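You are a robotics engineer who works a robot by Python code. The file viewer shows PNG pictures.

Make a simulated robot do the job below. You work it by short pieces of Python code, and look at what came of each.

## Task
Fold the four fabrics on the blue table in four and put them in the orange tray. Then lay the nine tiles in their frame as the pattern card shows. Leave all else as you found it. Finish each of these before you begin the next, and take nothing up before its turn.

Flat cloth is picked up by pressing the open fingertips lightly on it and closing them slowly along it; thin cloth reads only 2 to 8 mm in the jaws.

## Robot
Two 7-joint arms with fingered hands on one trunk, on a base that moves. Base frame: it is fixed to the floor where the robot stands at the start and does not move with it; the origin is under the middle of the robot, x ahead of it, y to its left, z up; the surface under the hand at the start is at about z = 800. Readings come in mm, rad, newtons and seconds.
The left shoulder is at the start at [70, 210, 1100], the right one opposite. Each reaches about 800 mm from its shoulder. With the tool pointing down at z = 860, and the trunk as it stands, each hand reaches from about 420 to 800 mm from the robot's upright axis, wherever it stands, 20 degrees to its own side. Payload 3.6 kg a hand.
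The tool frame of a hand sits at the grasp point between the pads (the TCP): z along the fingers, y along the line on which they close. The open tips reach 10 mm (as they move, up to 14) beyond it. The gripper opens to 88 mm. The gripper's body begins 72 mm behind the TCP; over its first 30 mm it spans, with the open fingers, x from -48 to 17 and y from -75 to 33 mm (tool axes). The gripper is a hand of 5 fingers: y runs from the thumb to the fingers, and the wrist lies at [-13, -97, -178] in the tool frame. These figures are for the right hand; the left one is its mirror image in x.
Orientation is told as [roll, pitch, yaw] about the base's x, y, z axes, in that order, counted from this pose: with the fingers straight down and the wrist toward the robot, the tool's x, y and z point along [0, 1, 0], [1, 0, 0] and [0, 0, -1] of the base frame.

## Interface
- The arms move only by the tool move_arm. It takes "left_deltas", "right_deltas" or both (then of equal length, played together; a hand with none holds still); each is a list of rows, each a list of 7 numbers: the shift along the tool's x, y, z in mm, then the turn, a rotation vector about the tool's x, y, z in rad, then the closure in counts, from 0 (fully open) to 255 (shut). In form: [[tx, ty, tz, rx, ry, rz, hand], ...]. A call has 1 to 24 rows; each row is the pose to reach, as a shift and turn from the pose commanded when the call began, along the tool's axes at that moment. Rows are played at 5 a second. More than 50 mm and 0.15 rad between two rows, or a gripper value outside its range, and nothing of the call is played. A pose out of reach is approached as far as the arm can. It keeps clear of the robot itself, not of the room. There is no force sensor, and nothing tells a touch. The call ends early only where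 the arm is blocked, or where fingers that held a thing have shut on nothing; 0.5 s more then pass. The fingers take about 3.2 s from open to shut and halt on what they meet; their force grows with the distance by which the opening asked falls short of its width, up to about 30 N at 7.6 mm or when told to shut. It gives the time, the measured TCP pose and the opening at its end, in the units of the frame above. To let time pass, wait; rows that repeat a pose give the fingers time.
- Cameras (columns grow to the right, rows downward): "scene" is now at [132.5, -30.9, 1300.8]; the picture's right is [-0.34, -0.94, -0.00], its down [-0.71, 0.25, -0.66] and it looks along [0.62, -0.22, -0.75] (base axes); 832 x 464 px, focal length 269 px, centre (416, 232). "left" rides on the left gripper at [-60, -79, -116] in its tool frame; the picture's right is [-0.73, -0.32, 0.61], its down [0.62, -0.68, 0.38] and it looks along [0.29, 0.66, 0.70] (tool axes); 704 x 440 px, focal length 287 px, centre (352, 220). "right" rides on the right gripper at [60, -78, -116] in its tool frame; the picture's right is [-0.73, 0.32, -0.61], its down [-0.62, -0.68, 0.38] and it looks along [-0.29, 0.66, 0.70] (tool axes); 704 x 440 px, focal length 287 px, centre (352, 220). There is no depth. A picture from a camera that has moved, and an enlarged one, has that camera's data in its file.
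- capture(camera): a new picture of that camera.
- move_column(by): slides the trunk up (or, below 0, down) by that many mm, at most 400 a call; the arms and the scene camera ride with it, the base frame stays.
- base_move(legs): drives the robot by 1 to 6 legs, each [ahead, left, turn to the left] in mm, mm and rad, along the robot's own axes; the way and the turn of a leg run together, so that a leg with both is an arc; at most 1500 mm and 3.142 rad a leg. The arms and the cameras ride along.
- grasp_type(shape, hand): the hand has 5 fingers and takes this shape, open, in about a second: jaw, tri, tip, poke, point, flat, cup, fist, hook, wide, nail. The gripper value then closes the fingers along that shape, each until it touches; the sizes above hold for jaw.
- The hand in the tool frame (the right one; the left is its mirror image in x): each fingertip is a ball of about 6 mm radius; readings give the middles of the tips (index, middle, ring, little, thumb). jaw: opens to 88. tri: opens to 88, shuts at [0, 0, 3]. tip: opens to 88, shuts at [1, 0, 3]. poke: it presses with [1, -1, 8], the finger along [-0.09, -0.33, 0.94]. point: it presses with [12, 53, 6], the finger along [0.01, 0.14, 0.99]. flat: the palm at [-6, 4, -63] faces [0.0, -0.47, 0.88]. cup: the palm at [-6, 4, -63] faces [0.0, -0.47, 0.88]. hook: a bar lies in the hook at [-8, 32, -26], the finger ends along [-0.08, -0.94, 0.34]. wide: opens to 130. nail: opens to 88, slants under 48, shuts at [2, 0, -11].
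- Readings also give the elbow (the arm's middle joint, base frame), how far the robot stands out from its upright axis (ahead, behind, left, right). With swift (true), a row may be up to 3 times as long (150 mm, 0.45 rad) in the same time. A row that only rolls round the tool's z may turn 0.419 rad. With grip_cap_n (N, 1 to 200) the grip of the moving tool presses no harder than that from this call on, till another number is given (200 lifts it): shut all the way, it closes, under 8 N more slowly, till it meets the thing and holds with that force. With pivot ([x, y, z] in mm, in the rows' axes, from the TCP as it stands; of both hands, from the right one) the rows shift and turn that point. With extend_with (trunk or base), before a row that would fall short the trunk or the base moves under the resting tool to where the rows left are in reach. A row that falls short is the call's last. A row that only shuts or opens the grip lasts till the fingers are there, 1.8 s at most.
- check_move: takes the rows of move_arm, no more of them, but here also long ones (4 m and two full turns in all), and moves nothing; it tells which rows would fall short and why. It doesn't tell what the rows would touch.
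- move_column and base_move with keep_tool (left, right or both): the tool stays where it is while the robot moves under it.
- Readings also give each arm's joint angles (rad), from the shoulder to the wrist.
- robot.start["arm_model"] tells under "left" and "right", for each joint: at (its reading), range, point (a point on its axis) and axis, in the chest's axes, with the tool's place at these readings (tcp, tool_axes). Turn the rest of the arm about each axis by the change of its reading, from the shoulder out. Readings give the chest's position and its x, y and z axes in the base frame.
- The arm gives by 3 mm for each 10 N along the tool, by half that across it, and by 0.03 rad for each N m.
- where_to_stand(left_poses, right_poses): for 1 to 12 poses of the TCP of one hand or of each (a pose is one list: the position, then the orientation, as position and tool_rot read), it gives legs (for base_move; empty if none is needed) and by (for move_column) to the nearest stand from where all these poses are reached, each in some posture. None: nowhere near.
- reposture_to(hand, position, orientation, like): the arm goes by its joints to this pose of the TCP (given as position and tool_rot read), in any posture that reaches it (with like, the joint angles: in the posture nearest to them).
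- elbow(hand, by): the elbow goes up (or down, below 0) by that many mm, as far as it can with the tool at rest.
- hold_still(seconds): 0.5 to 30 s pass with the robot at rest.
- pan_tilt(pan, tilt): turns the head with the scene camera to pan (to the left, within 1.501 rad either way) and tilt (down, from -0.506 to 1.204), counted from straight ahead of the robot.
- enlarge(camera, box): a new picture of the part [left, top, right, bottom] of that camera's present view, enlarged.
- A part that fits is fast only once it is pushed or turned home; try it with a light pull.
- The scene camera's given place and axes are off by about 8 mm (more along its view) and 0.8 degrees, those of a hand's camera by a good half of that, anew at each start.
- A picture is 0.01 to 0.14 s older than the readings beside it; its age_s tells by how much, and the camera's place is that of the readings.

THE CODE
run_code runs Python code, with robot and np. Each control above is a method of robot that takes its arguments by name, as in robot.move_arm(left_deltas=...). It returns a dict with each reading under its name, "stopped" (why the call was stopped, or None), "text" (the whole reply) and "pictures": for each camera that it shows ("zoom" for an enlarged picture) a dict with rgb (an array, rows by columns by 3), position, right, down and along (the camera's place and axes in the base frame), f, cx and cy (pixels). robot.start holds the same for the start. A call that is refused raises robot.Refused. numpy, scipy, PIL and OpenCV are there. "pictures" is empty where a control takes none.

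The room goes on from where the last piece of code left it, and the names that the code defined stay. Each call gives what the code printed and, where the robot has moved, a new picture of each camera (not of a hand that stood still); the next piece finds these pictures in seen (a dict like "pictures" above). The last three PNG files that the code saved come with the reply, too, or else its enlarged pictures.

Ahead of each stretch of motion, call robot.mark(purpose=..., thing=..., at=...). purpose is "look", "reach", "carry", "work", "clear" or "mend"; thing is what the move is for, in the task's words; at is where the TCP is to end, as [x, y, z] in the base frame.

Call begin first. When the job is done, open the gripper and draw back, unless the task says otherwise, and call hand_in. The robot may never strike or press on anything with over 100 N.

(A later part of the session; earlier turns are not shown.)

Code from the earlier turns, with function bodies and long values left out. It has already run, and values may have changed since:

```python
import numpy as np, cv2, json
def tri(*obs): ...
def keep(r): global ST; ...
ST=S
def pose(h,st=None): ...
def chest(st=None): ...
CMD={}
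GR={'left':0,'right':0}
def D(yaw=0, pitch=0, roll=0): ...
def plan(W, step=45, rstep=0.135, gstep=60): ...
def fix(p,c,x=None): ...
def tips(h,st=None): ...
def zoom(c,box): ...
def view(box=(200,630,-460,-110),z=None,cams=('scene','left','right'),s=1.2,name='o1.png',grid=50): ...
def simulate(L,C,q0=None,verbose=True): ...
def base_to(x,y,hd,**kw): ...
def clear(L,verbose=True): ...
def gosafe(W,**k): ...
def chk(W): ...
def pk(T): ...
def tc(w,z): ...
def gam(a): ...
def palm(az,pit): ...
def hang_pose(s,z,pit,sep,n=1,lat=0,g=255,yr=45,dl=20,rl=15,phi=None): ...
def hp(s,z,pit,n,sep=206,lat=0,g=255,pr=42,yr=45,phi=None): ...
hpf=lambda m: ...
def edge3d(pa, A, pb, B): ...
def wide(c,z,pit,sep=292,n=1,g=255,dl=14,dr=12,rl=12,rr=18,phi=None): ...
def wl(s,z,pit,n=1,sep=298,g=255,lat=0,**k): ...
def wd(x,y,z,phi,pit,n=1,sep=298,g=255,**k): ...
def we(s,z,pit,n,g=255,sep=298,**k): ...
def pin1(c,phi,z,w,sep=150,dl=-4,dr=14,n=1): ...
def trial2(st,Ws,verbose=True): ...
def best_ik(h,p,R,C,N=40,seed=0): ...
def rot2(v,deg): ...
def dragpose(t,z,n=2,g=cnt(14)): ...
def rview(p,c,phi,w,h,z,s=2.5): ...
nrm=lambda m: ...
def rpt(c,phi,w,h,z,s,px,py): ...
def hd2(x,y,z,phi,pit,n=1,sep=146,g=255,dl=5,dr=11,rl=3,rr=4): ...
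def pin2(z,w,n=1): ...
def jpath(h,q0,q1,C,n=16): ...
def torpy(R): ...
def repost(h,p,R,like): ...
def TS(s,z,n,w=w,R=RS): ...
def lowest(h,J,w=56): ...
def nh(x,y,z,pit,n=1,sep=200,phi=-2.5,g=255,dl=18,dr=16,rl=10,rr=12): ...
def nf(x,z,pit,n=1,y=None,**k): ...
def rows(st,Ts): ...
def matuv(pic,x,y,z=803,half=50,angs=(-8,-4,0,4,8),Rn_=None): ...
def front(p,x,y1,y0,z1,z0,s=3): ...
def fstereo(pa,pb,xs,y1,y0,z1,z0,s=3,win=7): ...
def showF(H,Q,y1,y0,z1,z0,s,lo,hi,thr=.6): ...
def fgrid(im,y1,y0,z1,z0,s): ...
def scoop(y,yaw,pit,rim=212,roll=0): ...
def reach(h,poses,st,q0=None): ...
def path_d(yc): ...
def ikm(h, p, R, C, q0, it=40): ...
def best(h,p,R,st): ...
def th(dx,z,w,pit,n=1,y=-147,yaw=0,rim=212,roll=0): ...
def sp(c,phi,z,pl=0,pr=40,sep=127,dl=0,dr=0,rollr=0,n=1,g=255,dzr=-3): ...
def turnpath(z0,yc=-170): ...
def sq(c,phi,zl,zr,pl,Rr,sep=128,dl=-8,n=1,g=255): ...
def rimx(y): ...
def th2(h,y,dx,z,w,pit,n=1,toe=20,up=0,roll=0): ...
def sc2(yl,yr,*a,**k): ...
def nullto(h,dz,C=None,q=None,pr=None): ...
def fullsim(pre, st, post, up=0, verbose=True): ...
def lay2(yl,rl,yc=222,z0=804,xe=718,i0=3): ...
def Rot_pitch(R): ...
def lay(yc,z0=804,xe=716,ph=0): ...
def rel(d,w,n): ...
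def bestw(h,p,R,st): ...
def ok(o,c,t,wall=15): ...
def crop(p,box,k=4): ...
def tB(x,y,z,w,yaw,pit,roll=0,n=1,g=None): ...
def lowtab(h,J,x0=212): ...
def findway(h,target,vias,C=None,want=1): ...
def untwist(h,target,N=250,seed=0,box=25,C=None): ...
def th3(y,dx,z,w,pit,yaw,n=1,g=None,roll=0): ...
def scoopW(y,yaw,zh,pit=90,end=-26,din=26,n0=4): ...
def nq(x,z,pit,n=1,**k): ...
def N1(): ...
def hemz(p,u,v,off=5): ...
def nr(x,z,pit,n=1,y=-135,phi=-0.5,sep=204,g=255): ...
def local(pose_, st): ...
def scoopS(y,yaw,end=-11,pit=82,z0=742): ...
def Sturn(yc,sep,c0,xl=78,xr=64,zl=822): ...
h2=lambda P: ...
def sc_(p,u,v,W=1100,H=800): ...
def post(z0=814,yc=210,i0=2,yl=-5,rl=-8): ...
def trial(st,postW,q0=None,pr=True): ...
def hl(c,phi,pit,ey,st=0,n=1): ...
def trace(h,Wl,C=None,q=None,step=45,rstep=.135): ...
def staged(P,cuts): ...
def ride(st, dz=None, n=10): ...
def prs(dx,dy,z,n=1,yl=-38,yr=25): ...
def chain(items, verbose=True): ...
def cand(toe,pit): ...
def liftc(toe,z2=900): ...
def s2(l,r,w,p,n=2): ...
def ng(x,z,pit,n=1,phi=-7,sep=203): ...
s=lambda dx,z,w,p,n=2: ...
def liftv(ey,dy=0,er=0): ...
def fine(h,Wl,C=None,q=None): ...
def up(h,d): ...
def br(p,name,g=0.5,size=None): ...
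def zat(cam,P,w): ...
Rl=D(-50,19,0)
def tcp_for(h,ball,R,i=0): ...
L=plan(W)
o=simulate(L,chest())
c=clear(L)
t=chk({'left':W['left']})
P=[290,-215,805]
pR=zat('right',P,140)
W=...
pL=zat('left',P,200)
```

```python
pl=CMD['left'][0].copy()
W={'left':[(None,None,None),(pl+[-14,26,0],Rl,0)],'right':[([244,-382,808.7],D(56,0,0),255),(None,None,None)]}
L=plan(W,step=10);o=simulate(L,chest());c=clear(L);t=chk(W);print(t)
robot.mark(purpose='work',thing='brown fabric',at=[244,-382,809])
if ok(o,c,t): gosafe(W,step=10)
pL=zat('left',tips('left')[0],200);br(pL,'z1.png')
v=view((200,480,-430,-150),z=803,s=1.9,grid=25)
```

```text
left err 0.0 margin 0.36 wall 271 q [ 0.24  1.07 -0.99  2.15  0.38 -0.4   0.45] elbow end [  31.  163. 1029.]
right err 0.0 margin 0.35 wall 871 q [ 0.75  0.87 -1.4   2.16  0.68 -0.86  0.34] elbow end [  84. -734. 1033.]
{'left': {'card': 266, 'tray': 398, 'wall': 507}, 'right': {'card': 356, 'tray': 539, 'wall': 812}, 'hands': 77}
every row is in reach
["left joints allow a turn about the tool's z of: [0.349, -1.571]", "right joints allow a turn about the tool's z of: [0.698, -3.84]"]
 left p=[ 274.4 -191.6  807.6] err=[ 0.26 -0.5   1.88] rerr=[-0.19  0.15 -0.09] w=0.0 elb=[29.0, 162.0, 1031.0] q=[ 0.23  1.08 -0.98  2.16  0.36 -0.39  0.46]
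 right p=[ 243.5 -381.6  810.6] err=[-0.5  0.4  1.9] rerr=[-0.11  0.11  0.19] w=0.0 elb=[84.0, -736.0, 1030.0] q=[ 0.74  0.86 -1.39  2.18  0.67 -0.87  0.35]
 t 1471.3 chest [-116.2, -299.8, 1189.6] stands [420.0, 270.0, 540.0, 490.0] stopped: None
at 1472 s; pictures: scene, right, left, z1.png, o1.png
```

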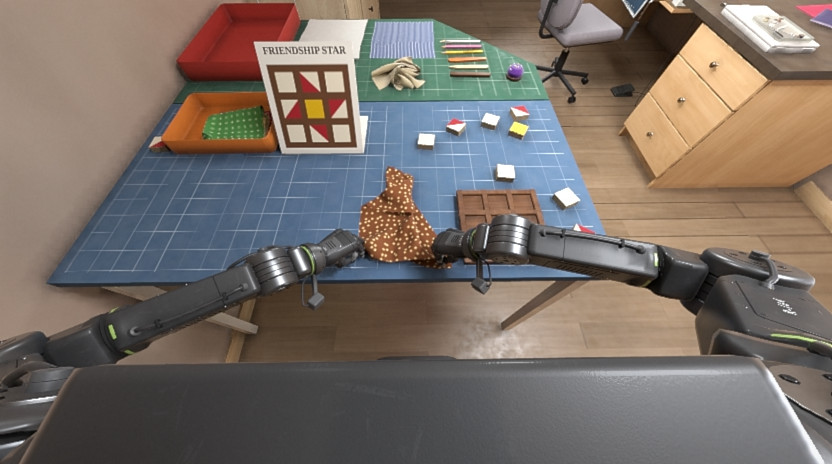

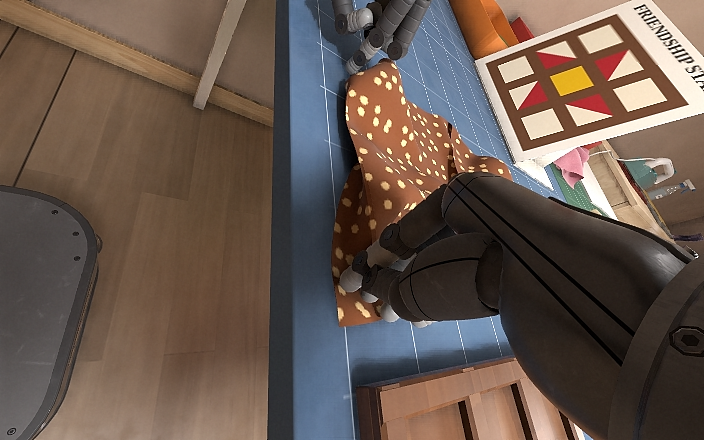

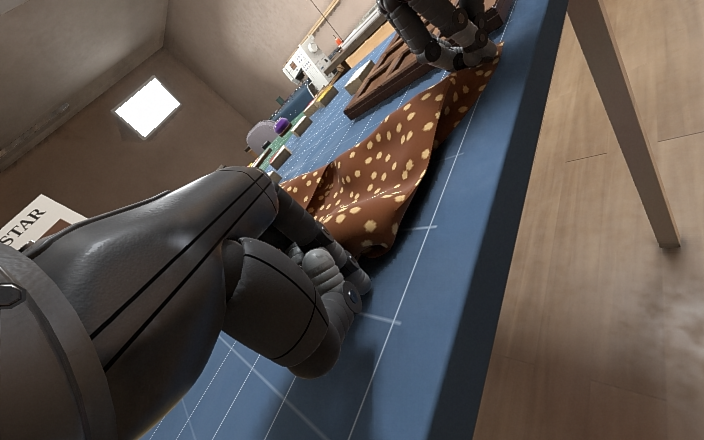

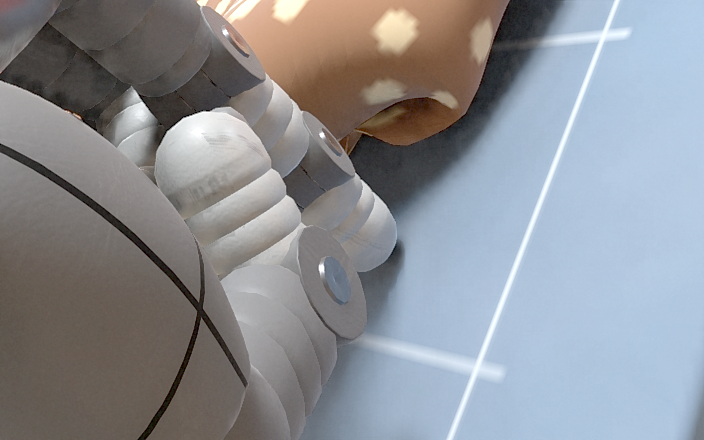

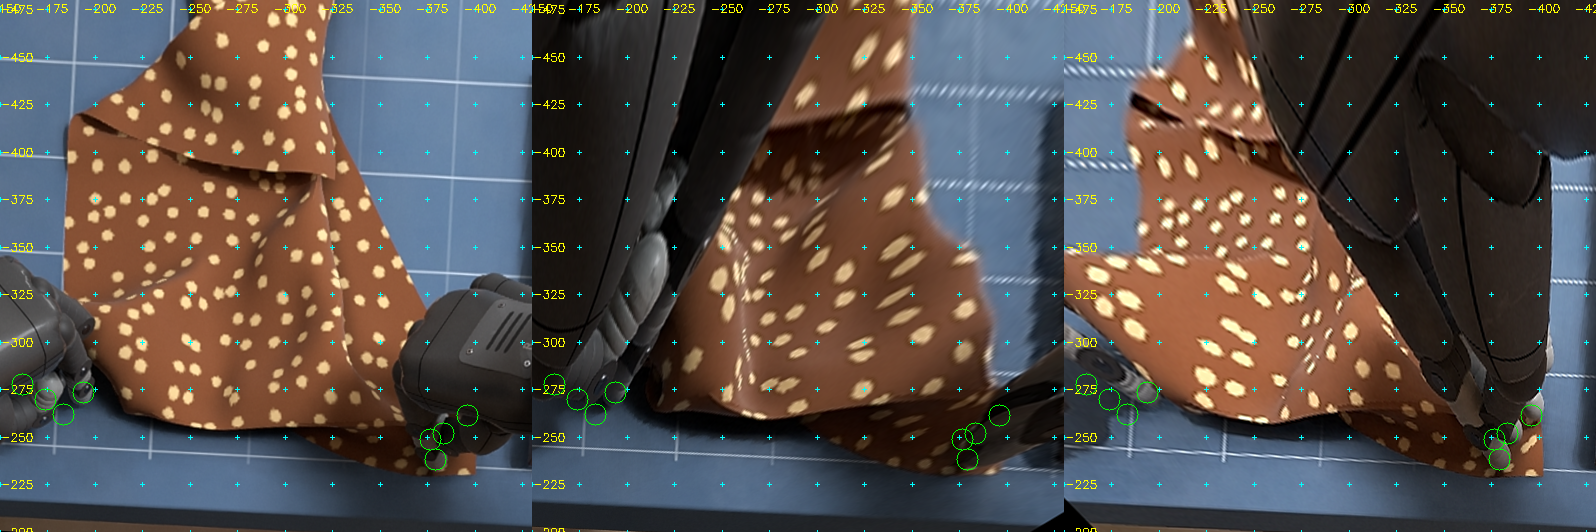

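```python
pS=zat('scene',[300,-290,805],130);br(pS,'z1.png',g=0.7,size=(1664,928))
pL=zoom('left',[330,40,530,290]);br(pL,'z2.png',size=(1408,880))
pR=zoom('right',[300,40,480,330]);br(pR,'z3.png',size=(1408,880))
```

```text
at 1475 s; pictures: z1.png, z2.png, z3.png
```

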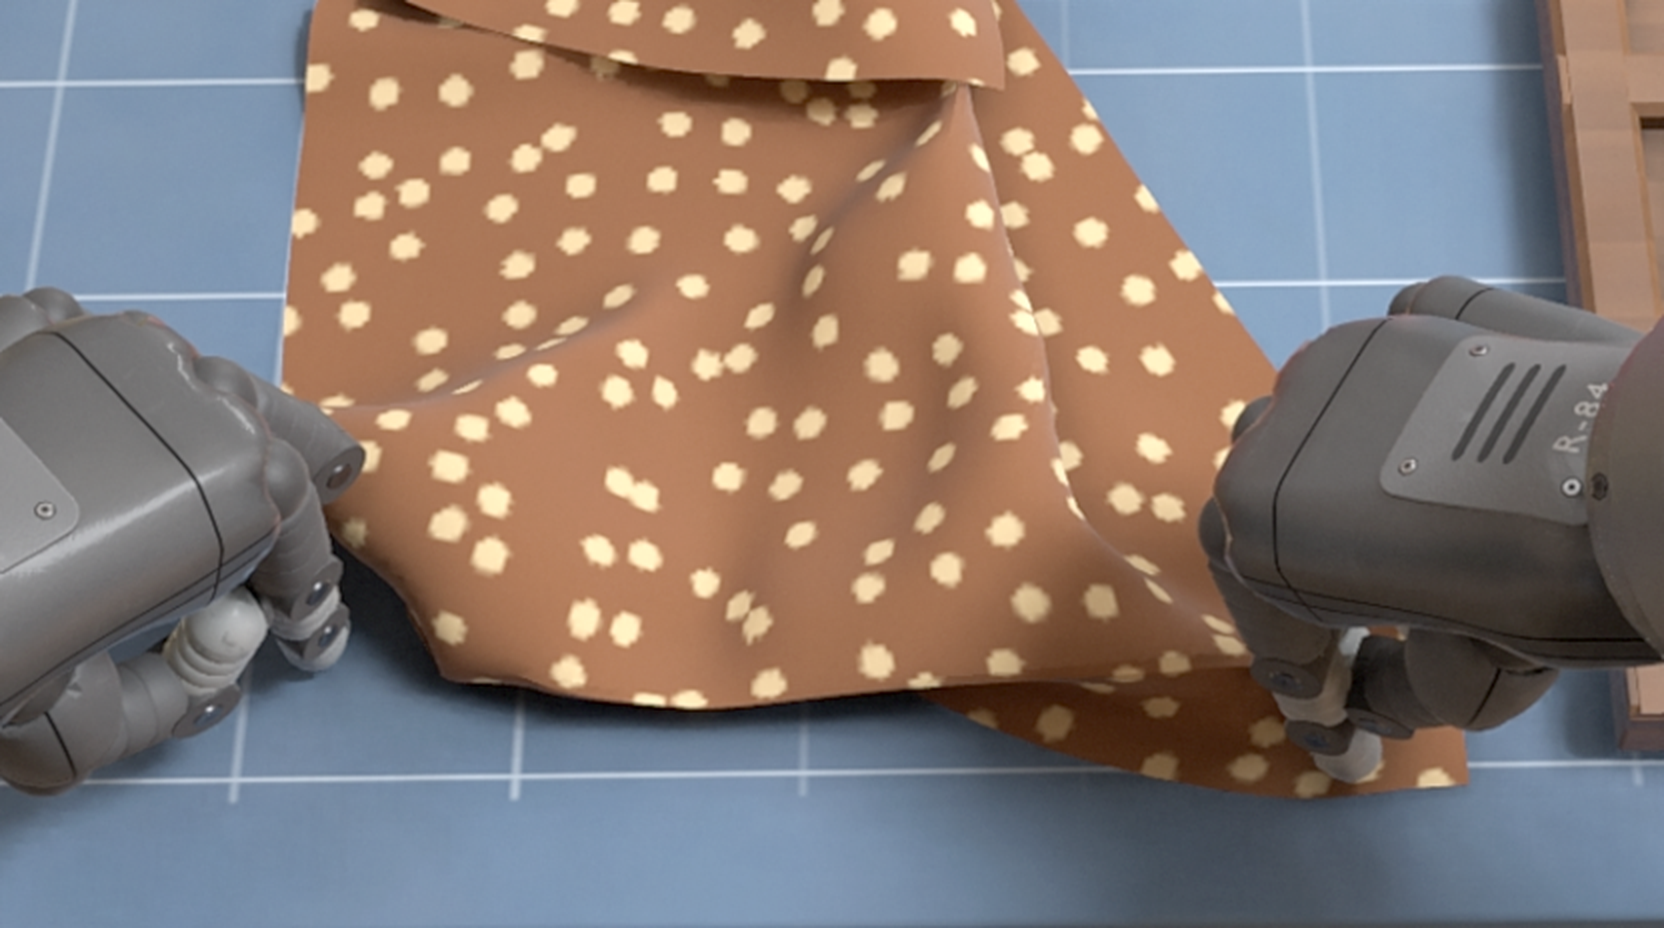

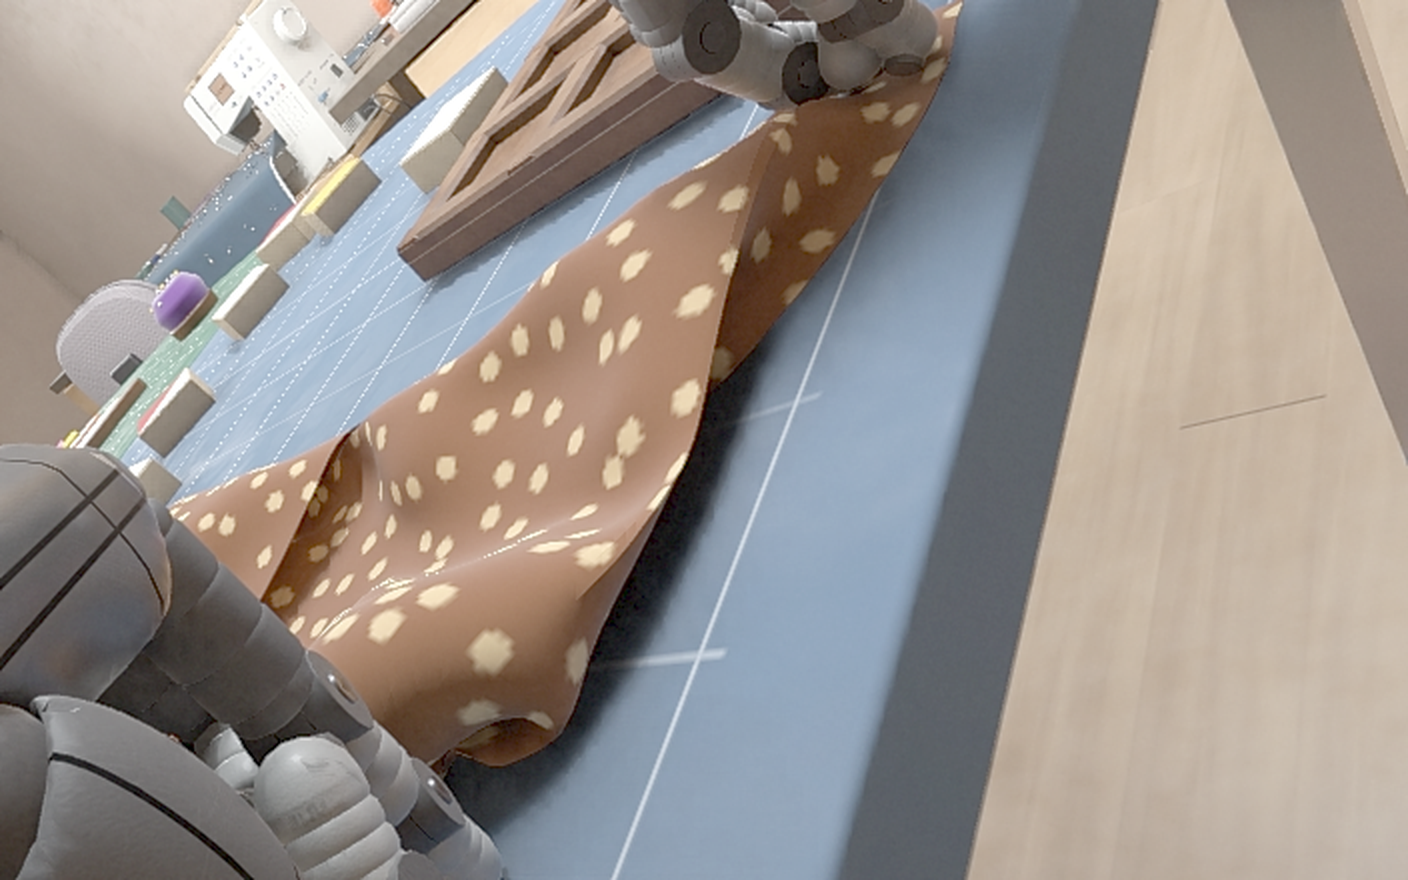

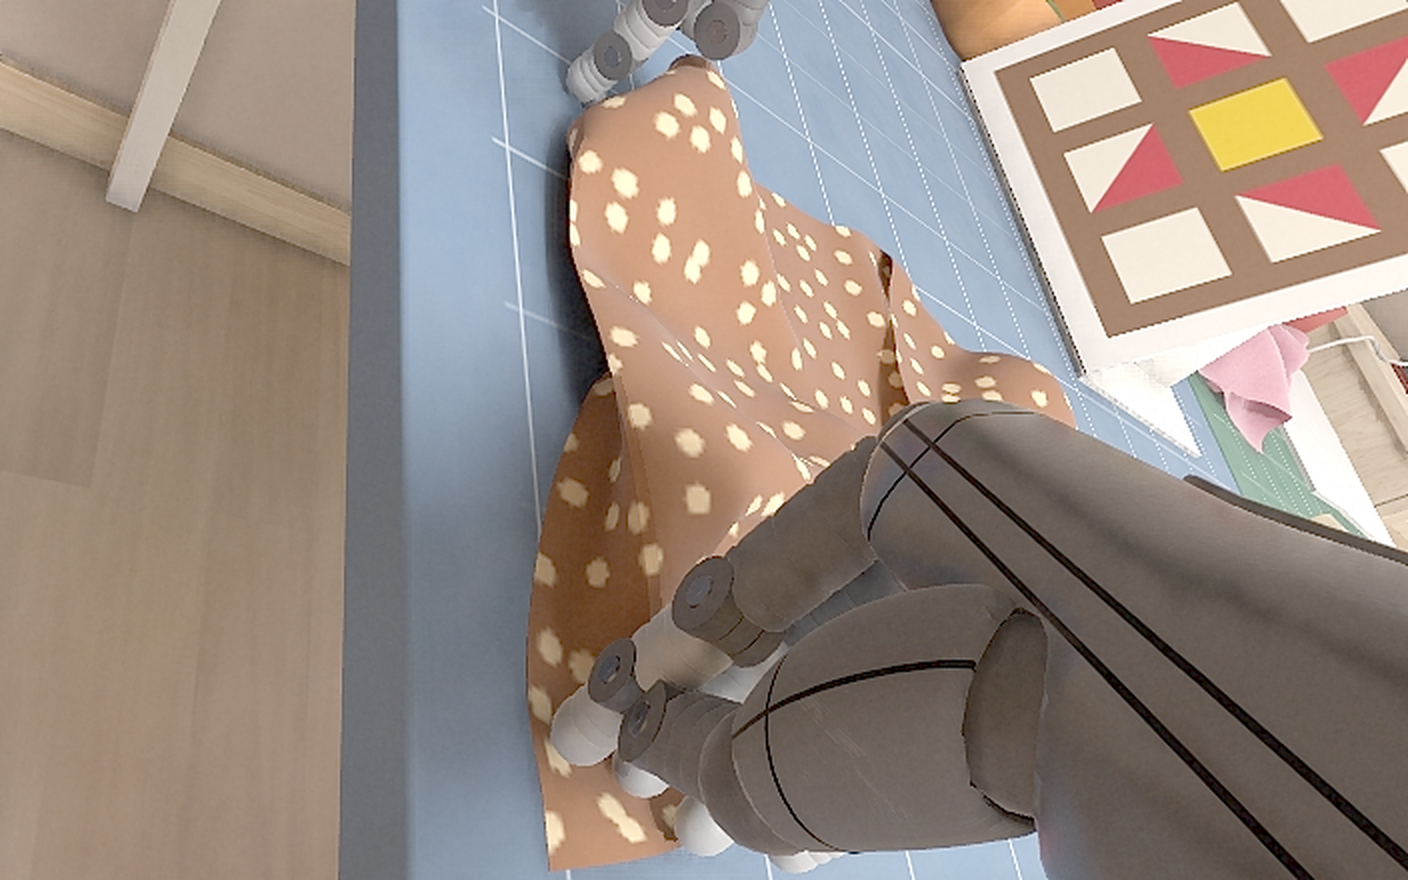

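```python
robot.mark(purpose='reach',thing='brown fabric',at=[342,-203,810])
W={'left':[(CMD['left'][0]+[-4,8,22],Rl,0,2),([300,-180,872],D(-56,8,-2),0)],'right':[up('right',26),([295,-362,862],D(54,0,0),255)]}
L=plan(W);o=simulate(L,chest());c=clear(L);t=chk(W);print(t)
if ok(o,c,t):
    gosafe(W)
    r=keep(robot.grasp_type(shape='jaw',hand='left'));GR['left']=0
v=view((200,480,-430,-150),z=803,s=1.9,grid=25)
```

```text
left err 0.0 margin 0.29 wall 258 q [ 0.75  1.14 -1.2   2.19  1.02 -0.66  0.13] elbow end [  87.  170. 1084.]
right err 0.0 margin 0.29 wall 875 q [ 0.9   0.76 -1.33  2.1   0.84 -0.98  0.34] elbow end [ 125. -713. 1046.]
{'left': {'card': 263, 'tray': 378, 'wall': 500}, 'right': {'card': 330, 'tray': 519, 'wall': 819}, 'hands': 98}
every row is in reach
["left joints allow a turn about the tool's z of: [3.491, -1.047]", "right joints allow a turn about the tool's z of: [0.698, -3.316]"]
 left p=[ 300.8 -179.8  871.1] err=[ 0.8  0.2 -0.9] rerr=[-0.19 -0.   -0.02] w=0.0 elb=[83.0, 169.0, 1082.0] q=[ 0.71  1.14 -1.16  2.2   1.02 -0.66  0.12]
 right p=[ 294.6 -362.7  861.8] err=[-0.4 -0.7 -0.2] rerr=[ 0.   0.  -0.2] w=0.0 elb=[126.0, -716.0, 1047.0] q=[ 0.91  0.77 -1.34  2.12  0.84 -0.98  0.35]
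 t 1477.7 chest [-115.1, -299.6, 1189.2] stands [470.0, 270.0, 550.0, 470.0] stopped: None
at 1479 s; pictures: scene, right, left, o1.png
```

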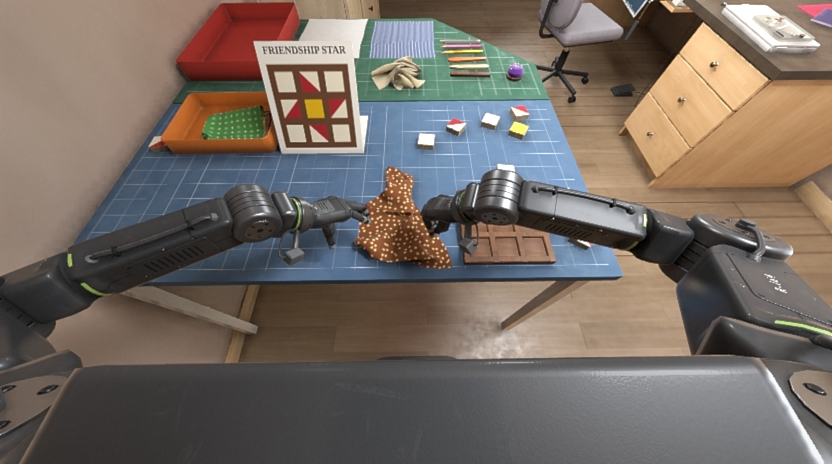

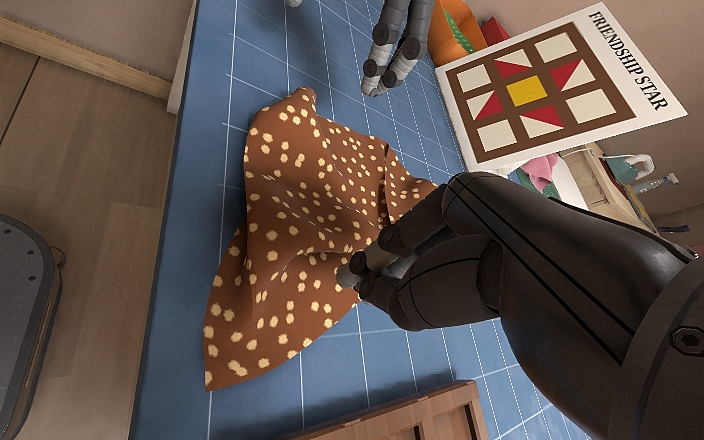

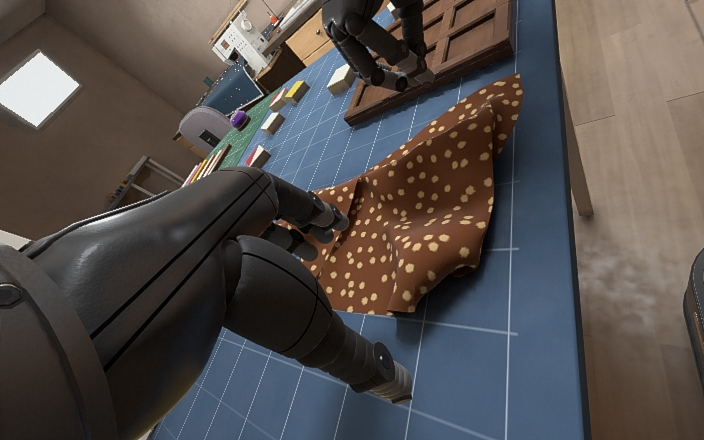

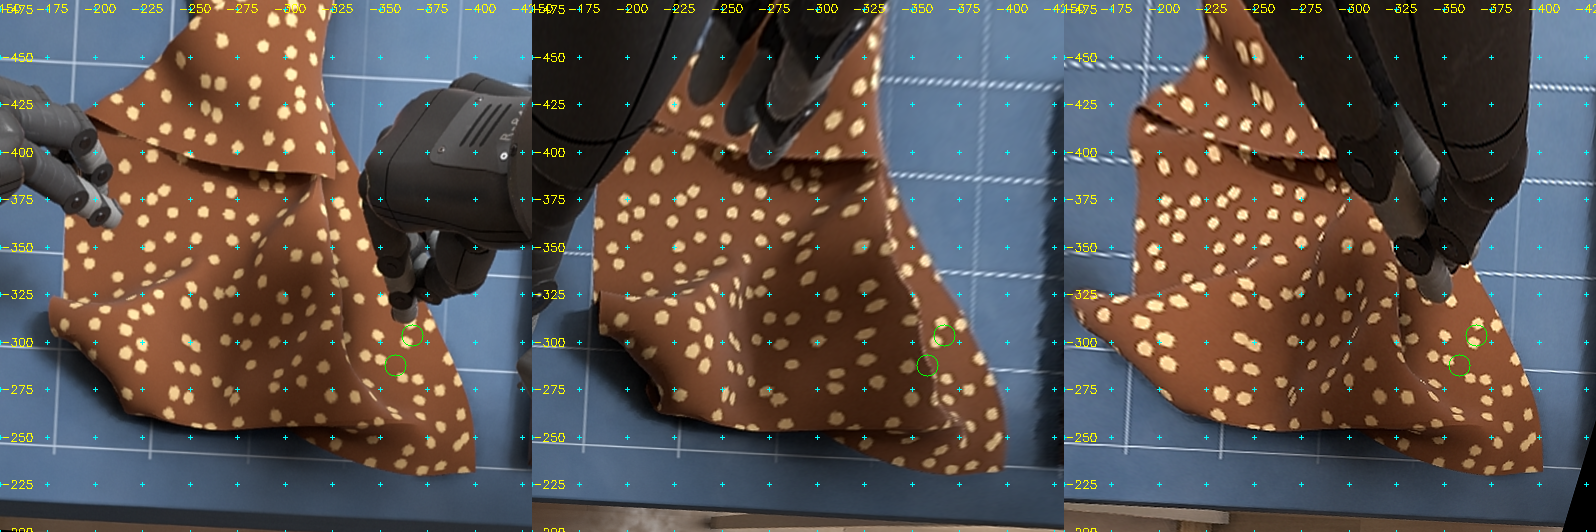

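```python
RL=D(-62,0,0);RR=D(56,0,0)
W={'left':[([335,-198,850],RL,255,6),([345,-205,826],RL,255,4),([345,-205,808.9],RL,255,4)],
   'right':[([316,-356,850],RR,255,6),([324,-351,826],RR,255,4),([324,-351,808.7],RR,255,4)]}
L=plan(W);o=simulate(L,chest());c=clear(L);t=chk(W);print(t)
if ok(o,c,t): gosafe(W)
print(tips('left').round(1),tips('right').round(1),rimx(-205),rimx(-351))
v=view((200,480,-430,-150),z=803,s=1.9,grid=25)
```

```text
left err 0.0 margin 0.35 wall 268 q [ 0.8   0.87 -1.25  1.87  1.08 -0.79 -0.1 ] elbow end [ 137.  116. 1041.]
right err 0.0 margin 0.42 wall 865 q [ 0.88  0.67 -1.39  1.88  0.86 -0.84  0.21] elbow end [ 136. -689. 1029.]
{'left': {'card': 220, 'tray': 340, 'wall': 512}, 'right': {'card': 287, 'tray': 491, 'wall': 807}, 'hands': 78}
every row is in reach
["left joints allow a turn about the tool's z of: [2.967, -1.047]", "right joints allow a turn about the tool's z of: [0.873, -2.967]"]
 left p=[ 346.5 -206.1  809.7] err=[ 1.5 -1.1  0.8] rerr=[-0.17  0.17  0.11] w=0.0 elb=[137.0, 115.0, 1045.0] q=[ 0.81  0.87 -1.27  1.87  1.09 -0.78 -0.1 ]
 right p=[ 324.  -351.7  809.6] err=[ 0.  -0.7  0.9] rerr=[-0.11 -0.29  0.02] w=0.0 elb=[134.0, -691.0, 1027.0] q=[ 0.87  0.67 -1.38  1.89  0.84 -0.86  0.21]
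 t 1482.0 chest [-115.3, -300.0, 1188.9] stands [510.0, 270.0, 500.0, 440.0] stopped: None
[[ 341.2 -209.3  806.6]
 [ 353.9 -201.1  807.2]
 [ 366.9 -196.3  809.2]
 [ 378.7 -190.1  819.6]
 [ 343.7 -202.4  808. ]] [[ 316.1 -348.3  807.9]
 [ 331.1 -356.   806.2]
 [ 344.4 -365.   808.3]
 [ 355.  -370.1  819.5]
 [ 325.9 -348.9  811. ]] 211.2396694214876 205.49468085106383
at 1482 s; pictures: scene, right, left, o1.png
```

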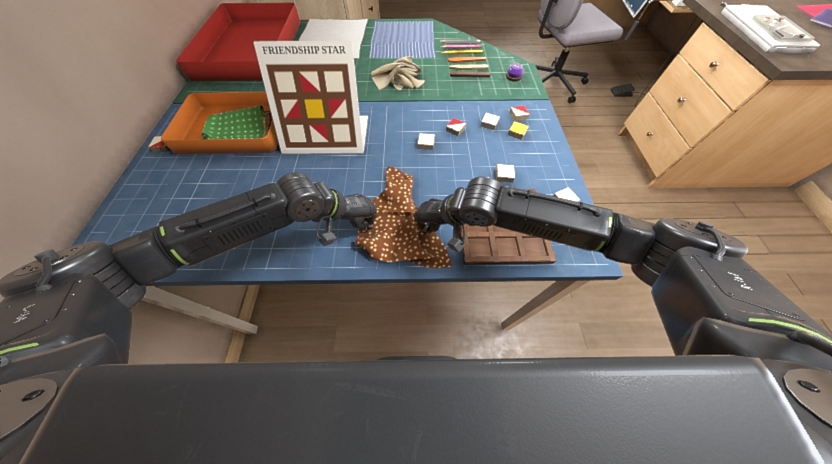

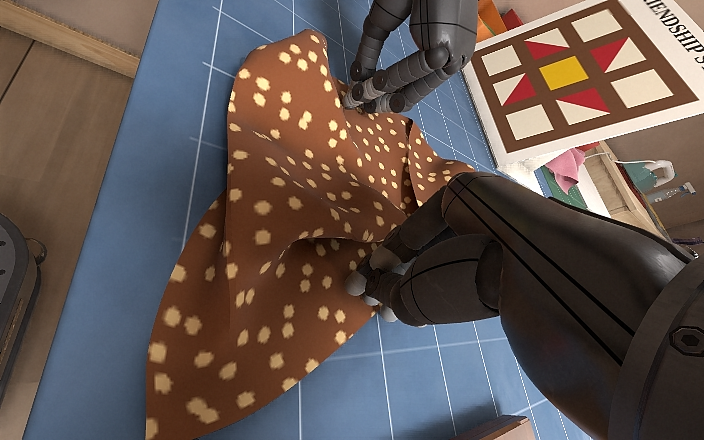

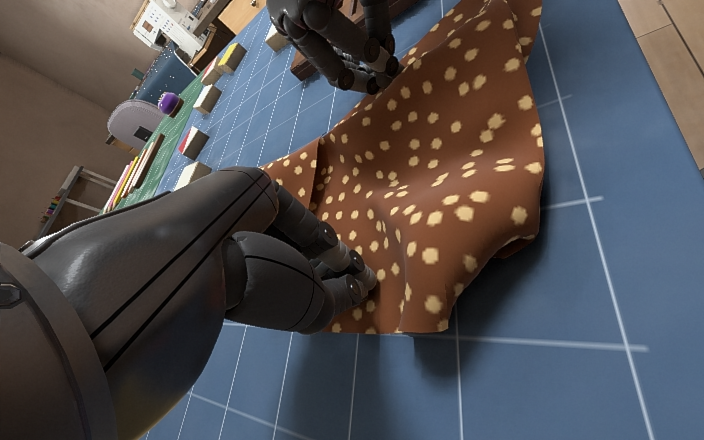

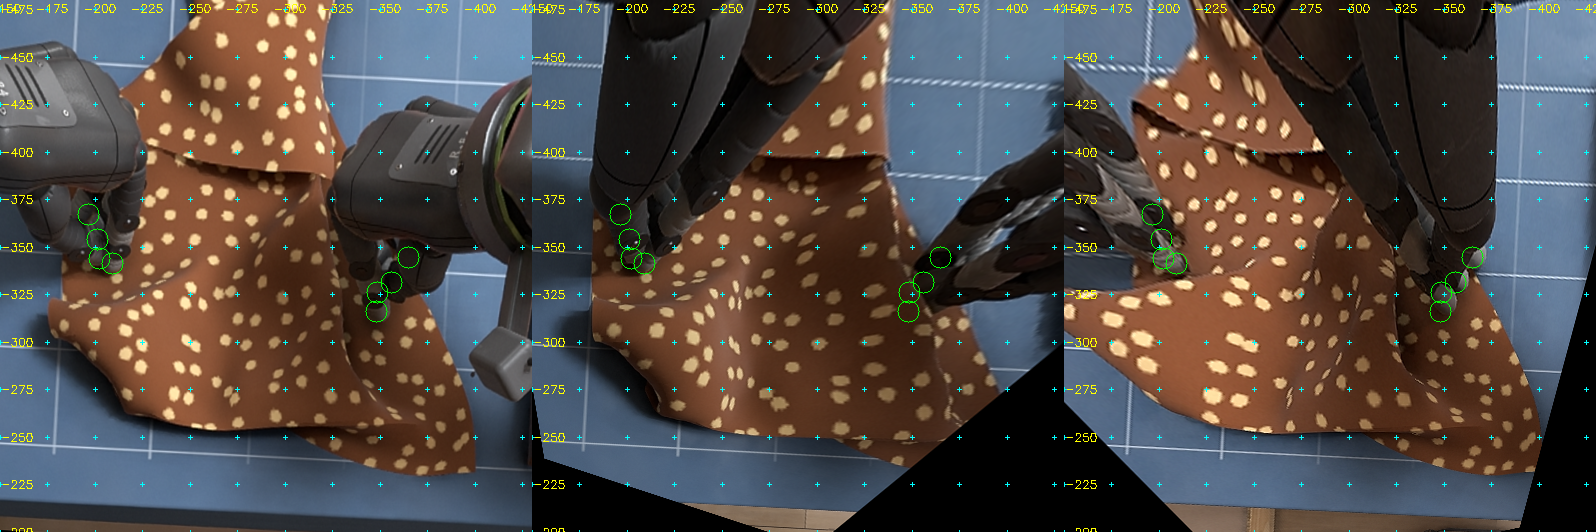

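```python
robot.mark(purpose='work',thing='brown fabric',at=[224,-165,809])
gosafe({h:[(CMD[h][0]+[0,0,-0.9],CMD[h][1],255,1)] for h in CMD},quiet=True)
zc={h:CMD[h][0][2] for h in CMD}
base_to(-214,-262,-3)
print(pose('left')[0],pose('right')[0])
pl=CMD['left'][0]
gosafe({'left':[(pl+[-20,16,0],CMD['left'][1],255)]},step=10)
v=view((120,480,-400,-90),z=803,s=1.6,grid=50)
```

```text
["left joints allow a turn about the tool's z of: [2.967, -1.047]", "right joints allow a turn about the tool's z of: [0.873, -2.967]"]
base [-218.3, -262.9, -0.056] stands [510.0, 270.0, 500.0, 440.0] None
[ 246.8 -167.9  809.1] [ 223.9 -313.8  810. ]
["left joints allow a turn about the tool's z of: [3.142, -1.047]"]
 left p=[ 227.3 -151.8  809.6] err=[0.5 0.1 0.5] rerr=[0. 0. 0.] w=0.0 elb=[23.0, 171.0, 1051.0] q=[ 0.78  0.95 -1.26  1.95  1.06 -0.76 -0.08]
 t 1485.7 chest [-215.4, -259.3, 1188.8] stands [500.0, 270.0, 520.0, 440.0] stopped: None
at 1486 s; pictures: scene, right, left, o1.png
```

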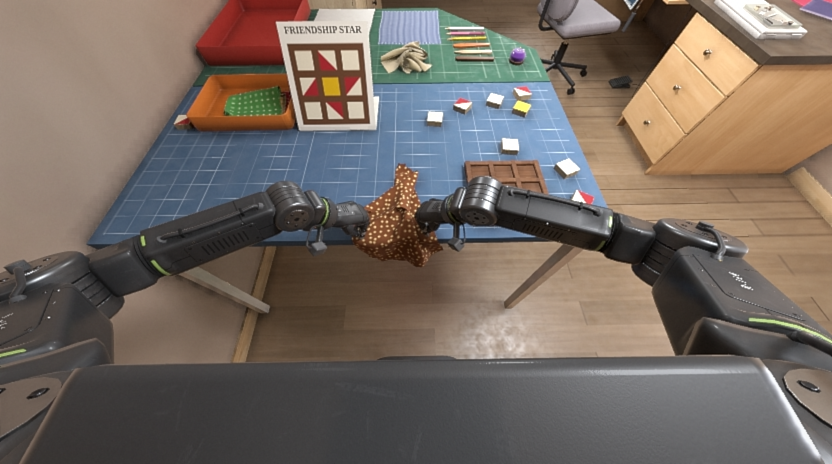

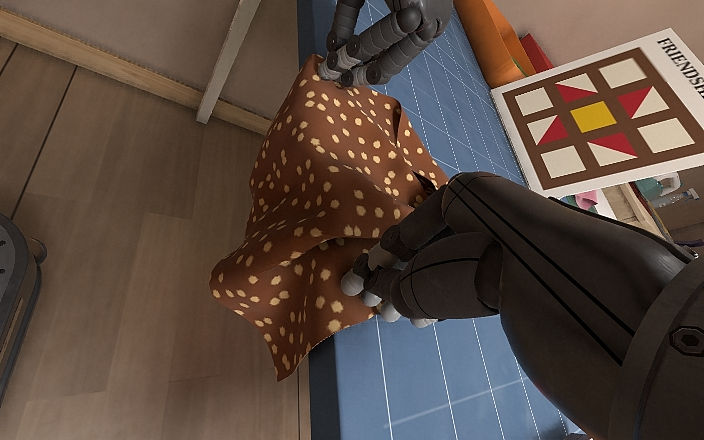

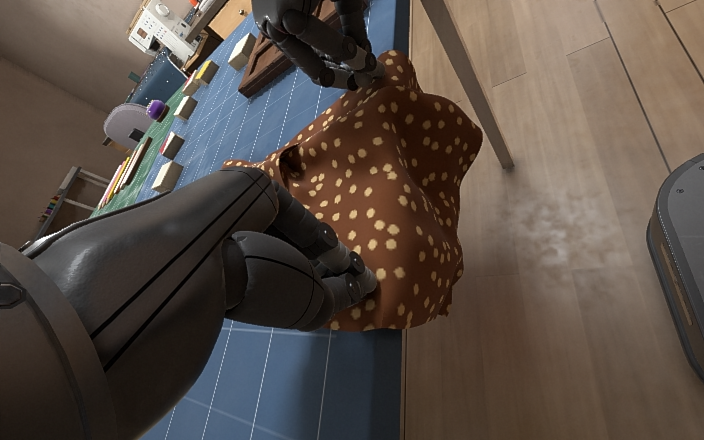

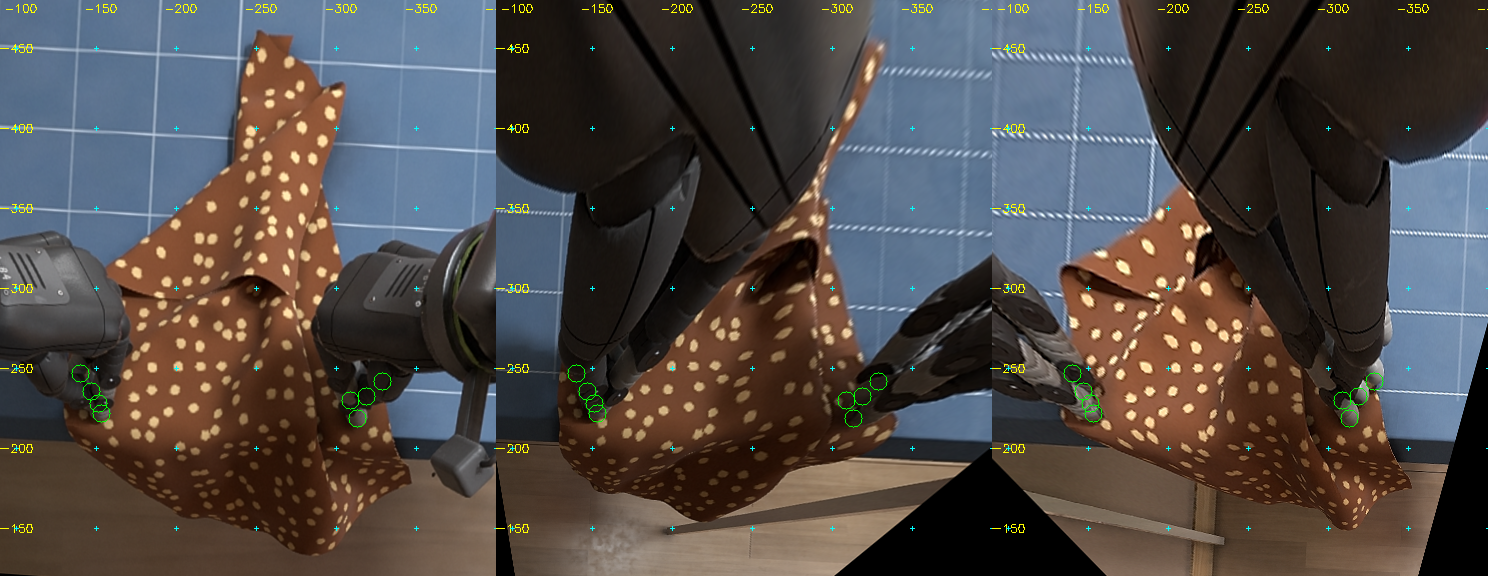

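```python
pS=zat('scene',[185,-235,770],120);br(pS,'z1.png',g=0.6,size=(1248,696))
pL=zoom('left',[340,200,520,350]);br(pL,'z2.png',size=(1056,660))
pR=zoom('right',[180,40,400,260]);br(pR,'z3.png',size=(1056,660))
```

```text
at 1489 s; pictures: z1.png, z2.png, z3.png
```

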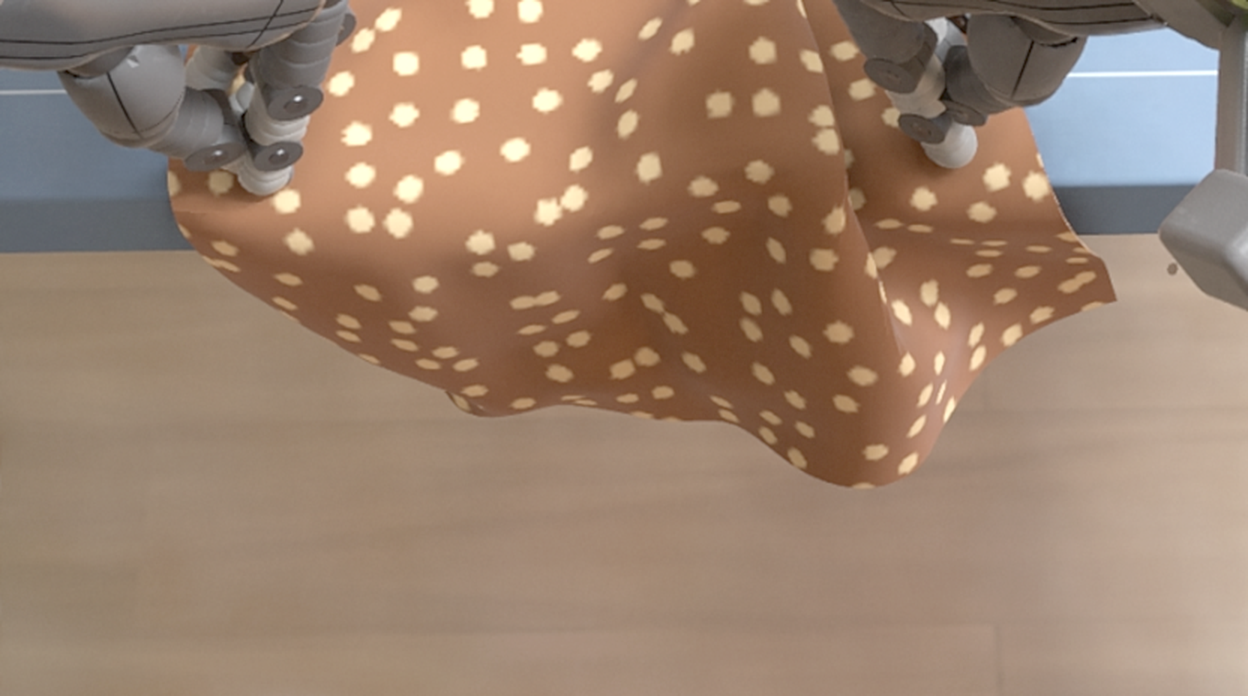

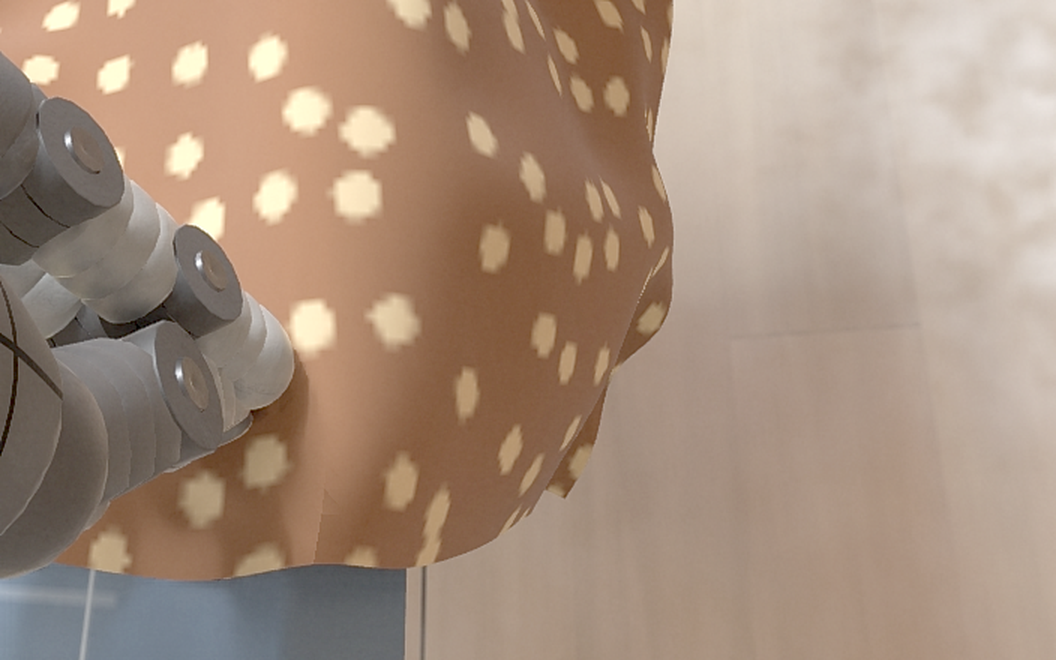

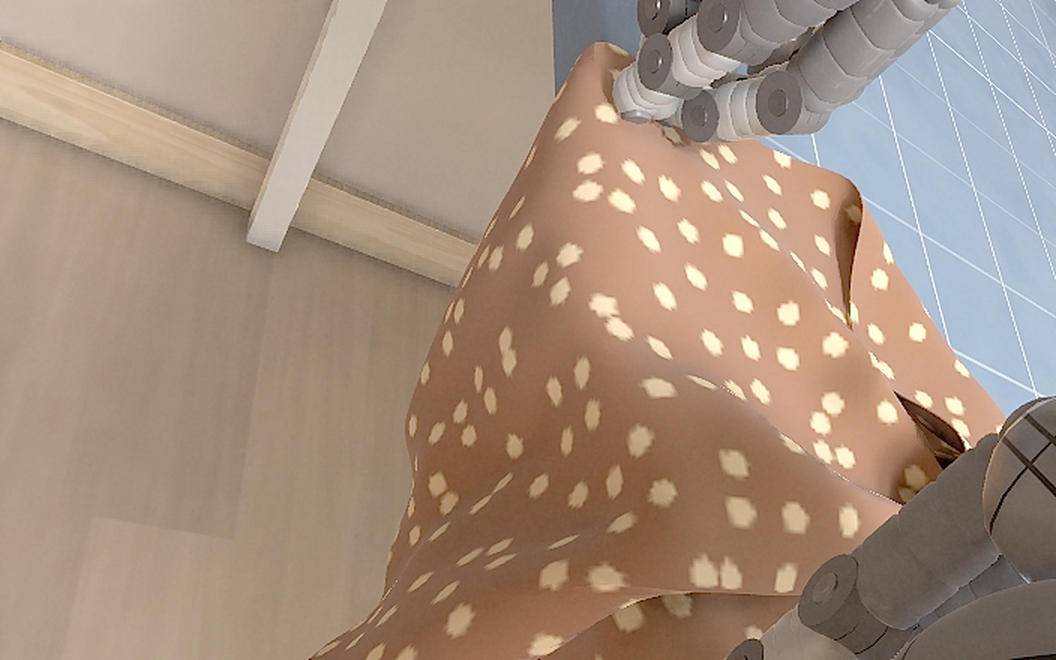

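```python
pl=CMD['left'][0].copy();pr=CMD['right'][0].copy()
print(tri((pS,1116/1.5,301/1.5),(fix(robot.capture(camera='right')['pictures']['right'],'right'),278,382)))
W={'left':[(pl+[28,38,0],CMD['left'][1],255),(pl+[72,48,0],CMD['left'][1],255)],'right':[(pr+[0,0,0],CMD['right'][1],255),(pr+[32,0,0],CMD['right'][1],255)]}
L=plan(W,step=14);o=simulate(L,chest());c=clear(L);t=chk(W);print(t)
robot.mark(purpose='work',thing='brown fabric',at=list(pl+[72,48,0]))
if ok(o,c,t): gosafe(W,step=14)
v=view((120,520,-400,-40),z=803,s=1.4,grid=50)
```

```text
(array([ 225.5 , -362.31,  698.25]), [0.6, 0.6])
left err 0.0 margin 0.59 wall 254 q [ 0.87  0.91 -1.24  1.64  1.41 -0.76 -0.47] elbow end [  42.  164. 1059.]
right err 0.0 margin 0.56 wall 829 q [ 0.92  0.62 -1.38  1.76  0.94 -0.82  0.12] elbow end [  47. -639. 1033.]
{'left': {'card': 268, 'tray': 330, 'wall': 449}, 'right': {'card': 330, 'tray': 502, 'wall': 771}, 'hands': 102}
every row is in reach
["left joints allow a turn about the tool's z of: [1.745, -1.396]", "right joints allow a turn about the tool's z of: [0.873, -2.094]"]
 left p=[ 299.3 -103.5  809.5] err=[0.5 0.4 0.4] rerr=[ 0.   -0.06 -0.  ] w=0.0 elb=[40.0, 164.0, 1059.0] q=[ 0.85  0.92 -1.22  1.65  1.41 -0.77 -0.47]
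 right p=[ 256.4 -313.6  810.5] err=[0.5 0.2 0.5] rerr=[ 0.11  0.11 -0.12] w=0.0 elb=[46.0, -640.0, 1031.1] q=[ 0.92  0.62 -1.37  1.76  0.94 -0.84  0.12]
 t 1493.2 chest [-214.9, -259.1, 1188.8] stands [560.0, 270.0, 510.0, 430.0] stopped: None
at 1493 s; pictures: scene, right, left, o1.png
```

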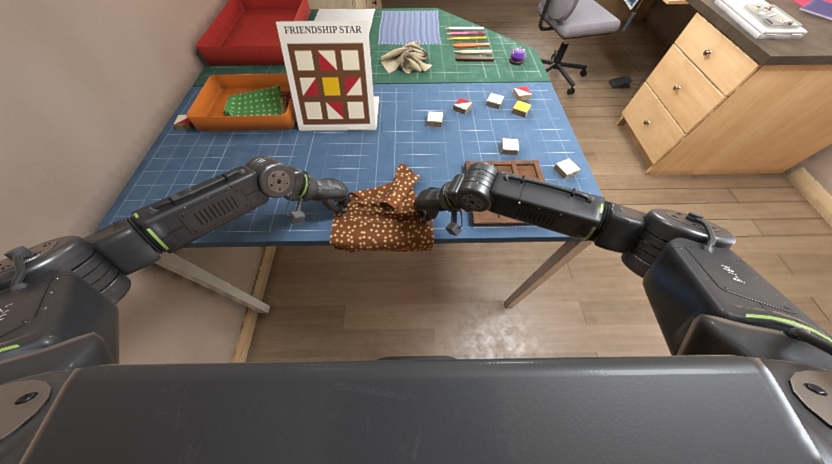

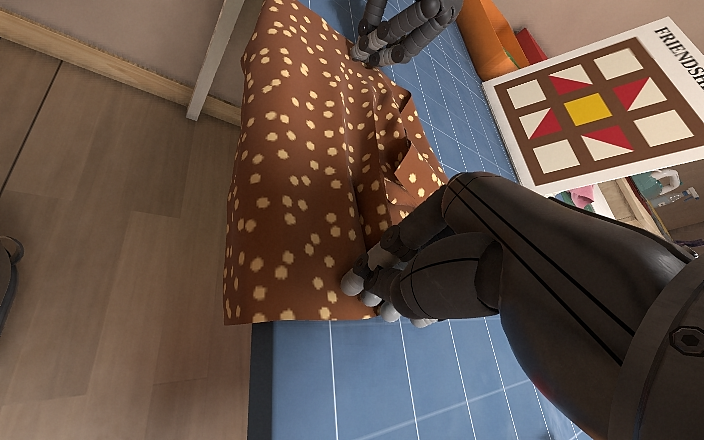

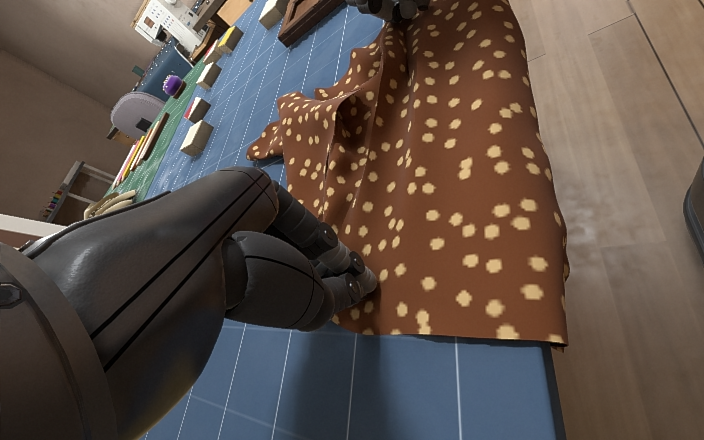

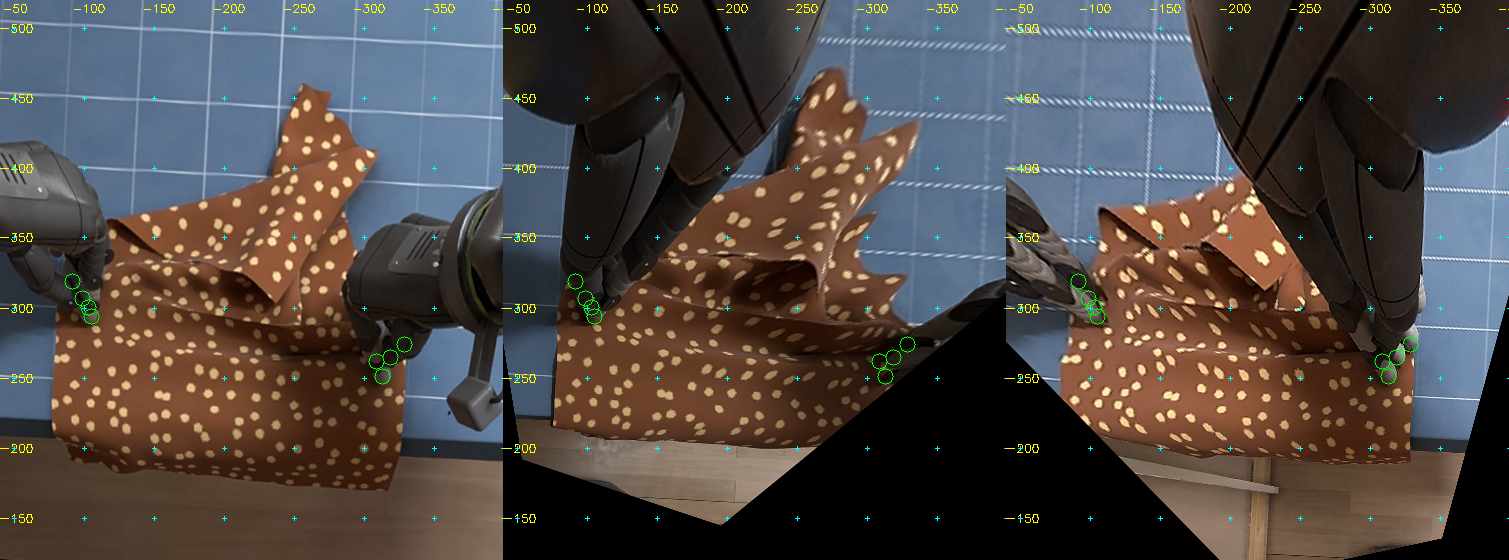

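```python
pS=zat('scene',[200,-205,770],130);br(pS,'z1.png',g=0.7)
pL=fix(robot.capture(camera='left')['pictures']['left'],'left');pR=fix(robot.capture(camera='right')['pictures']['right'],'right')
```

```text
at 1496 s; pictures: z1.png
```

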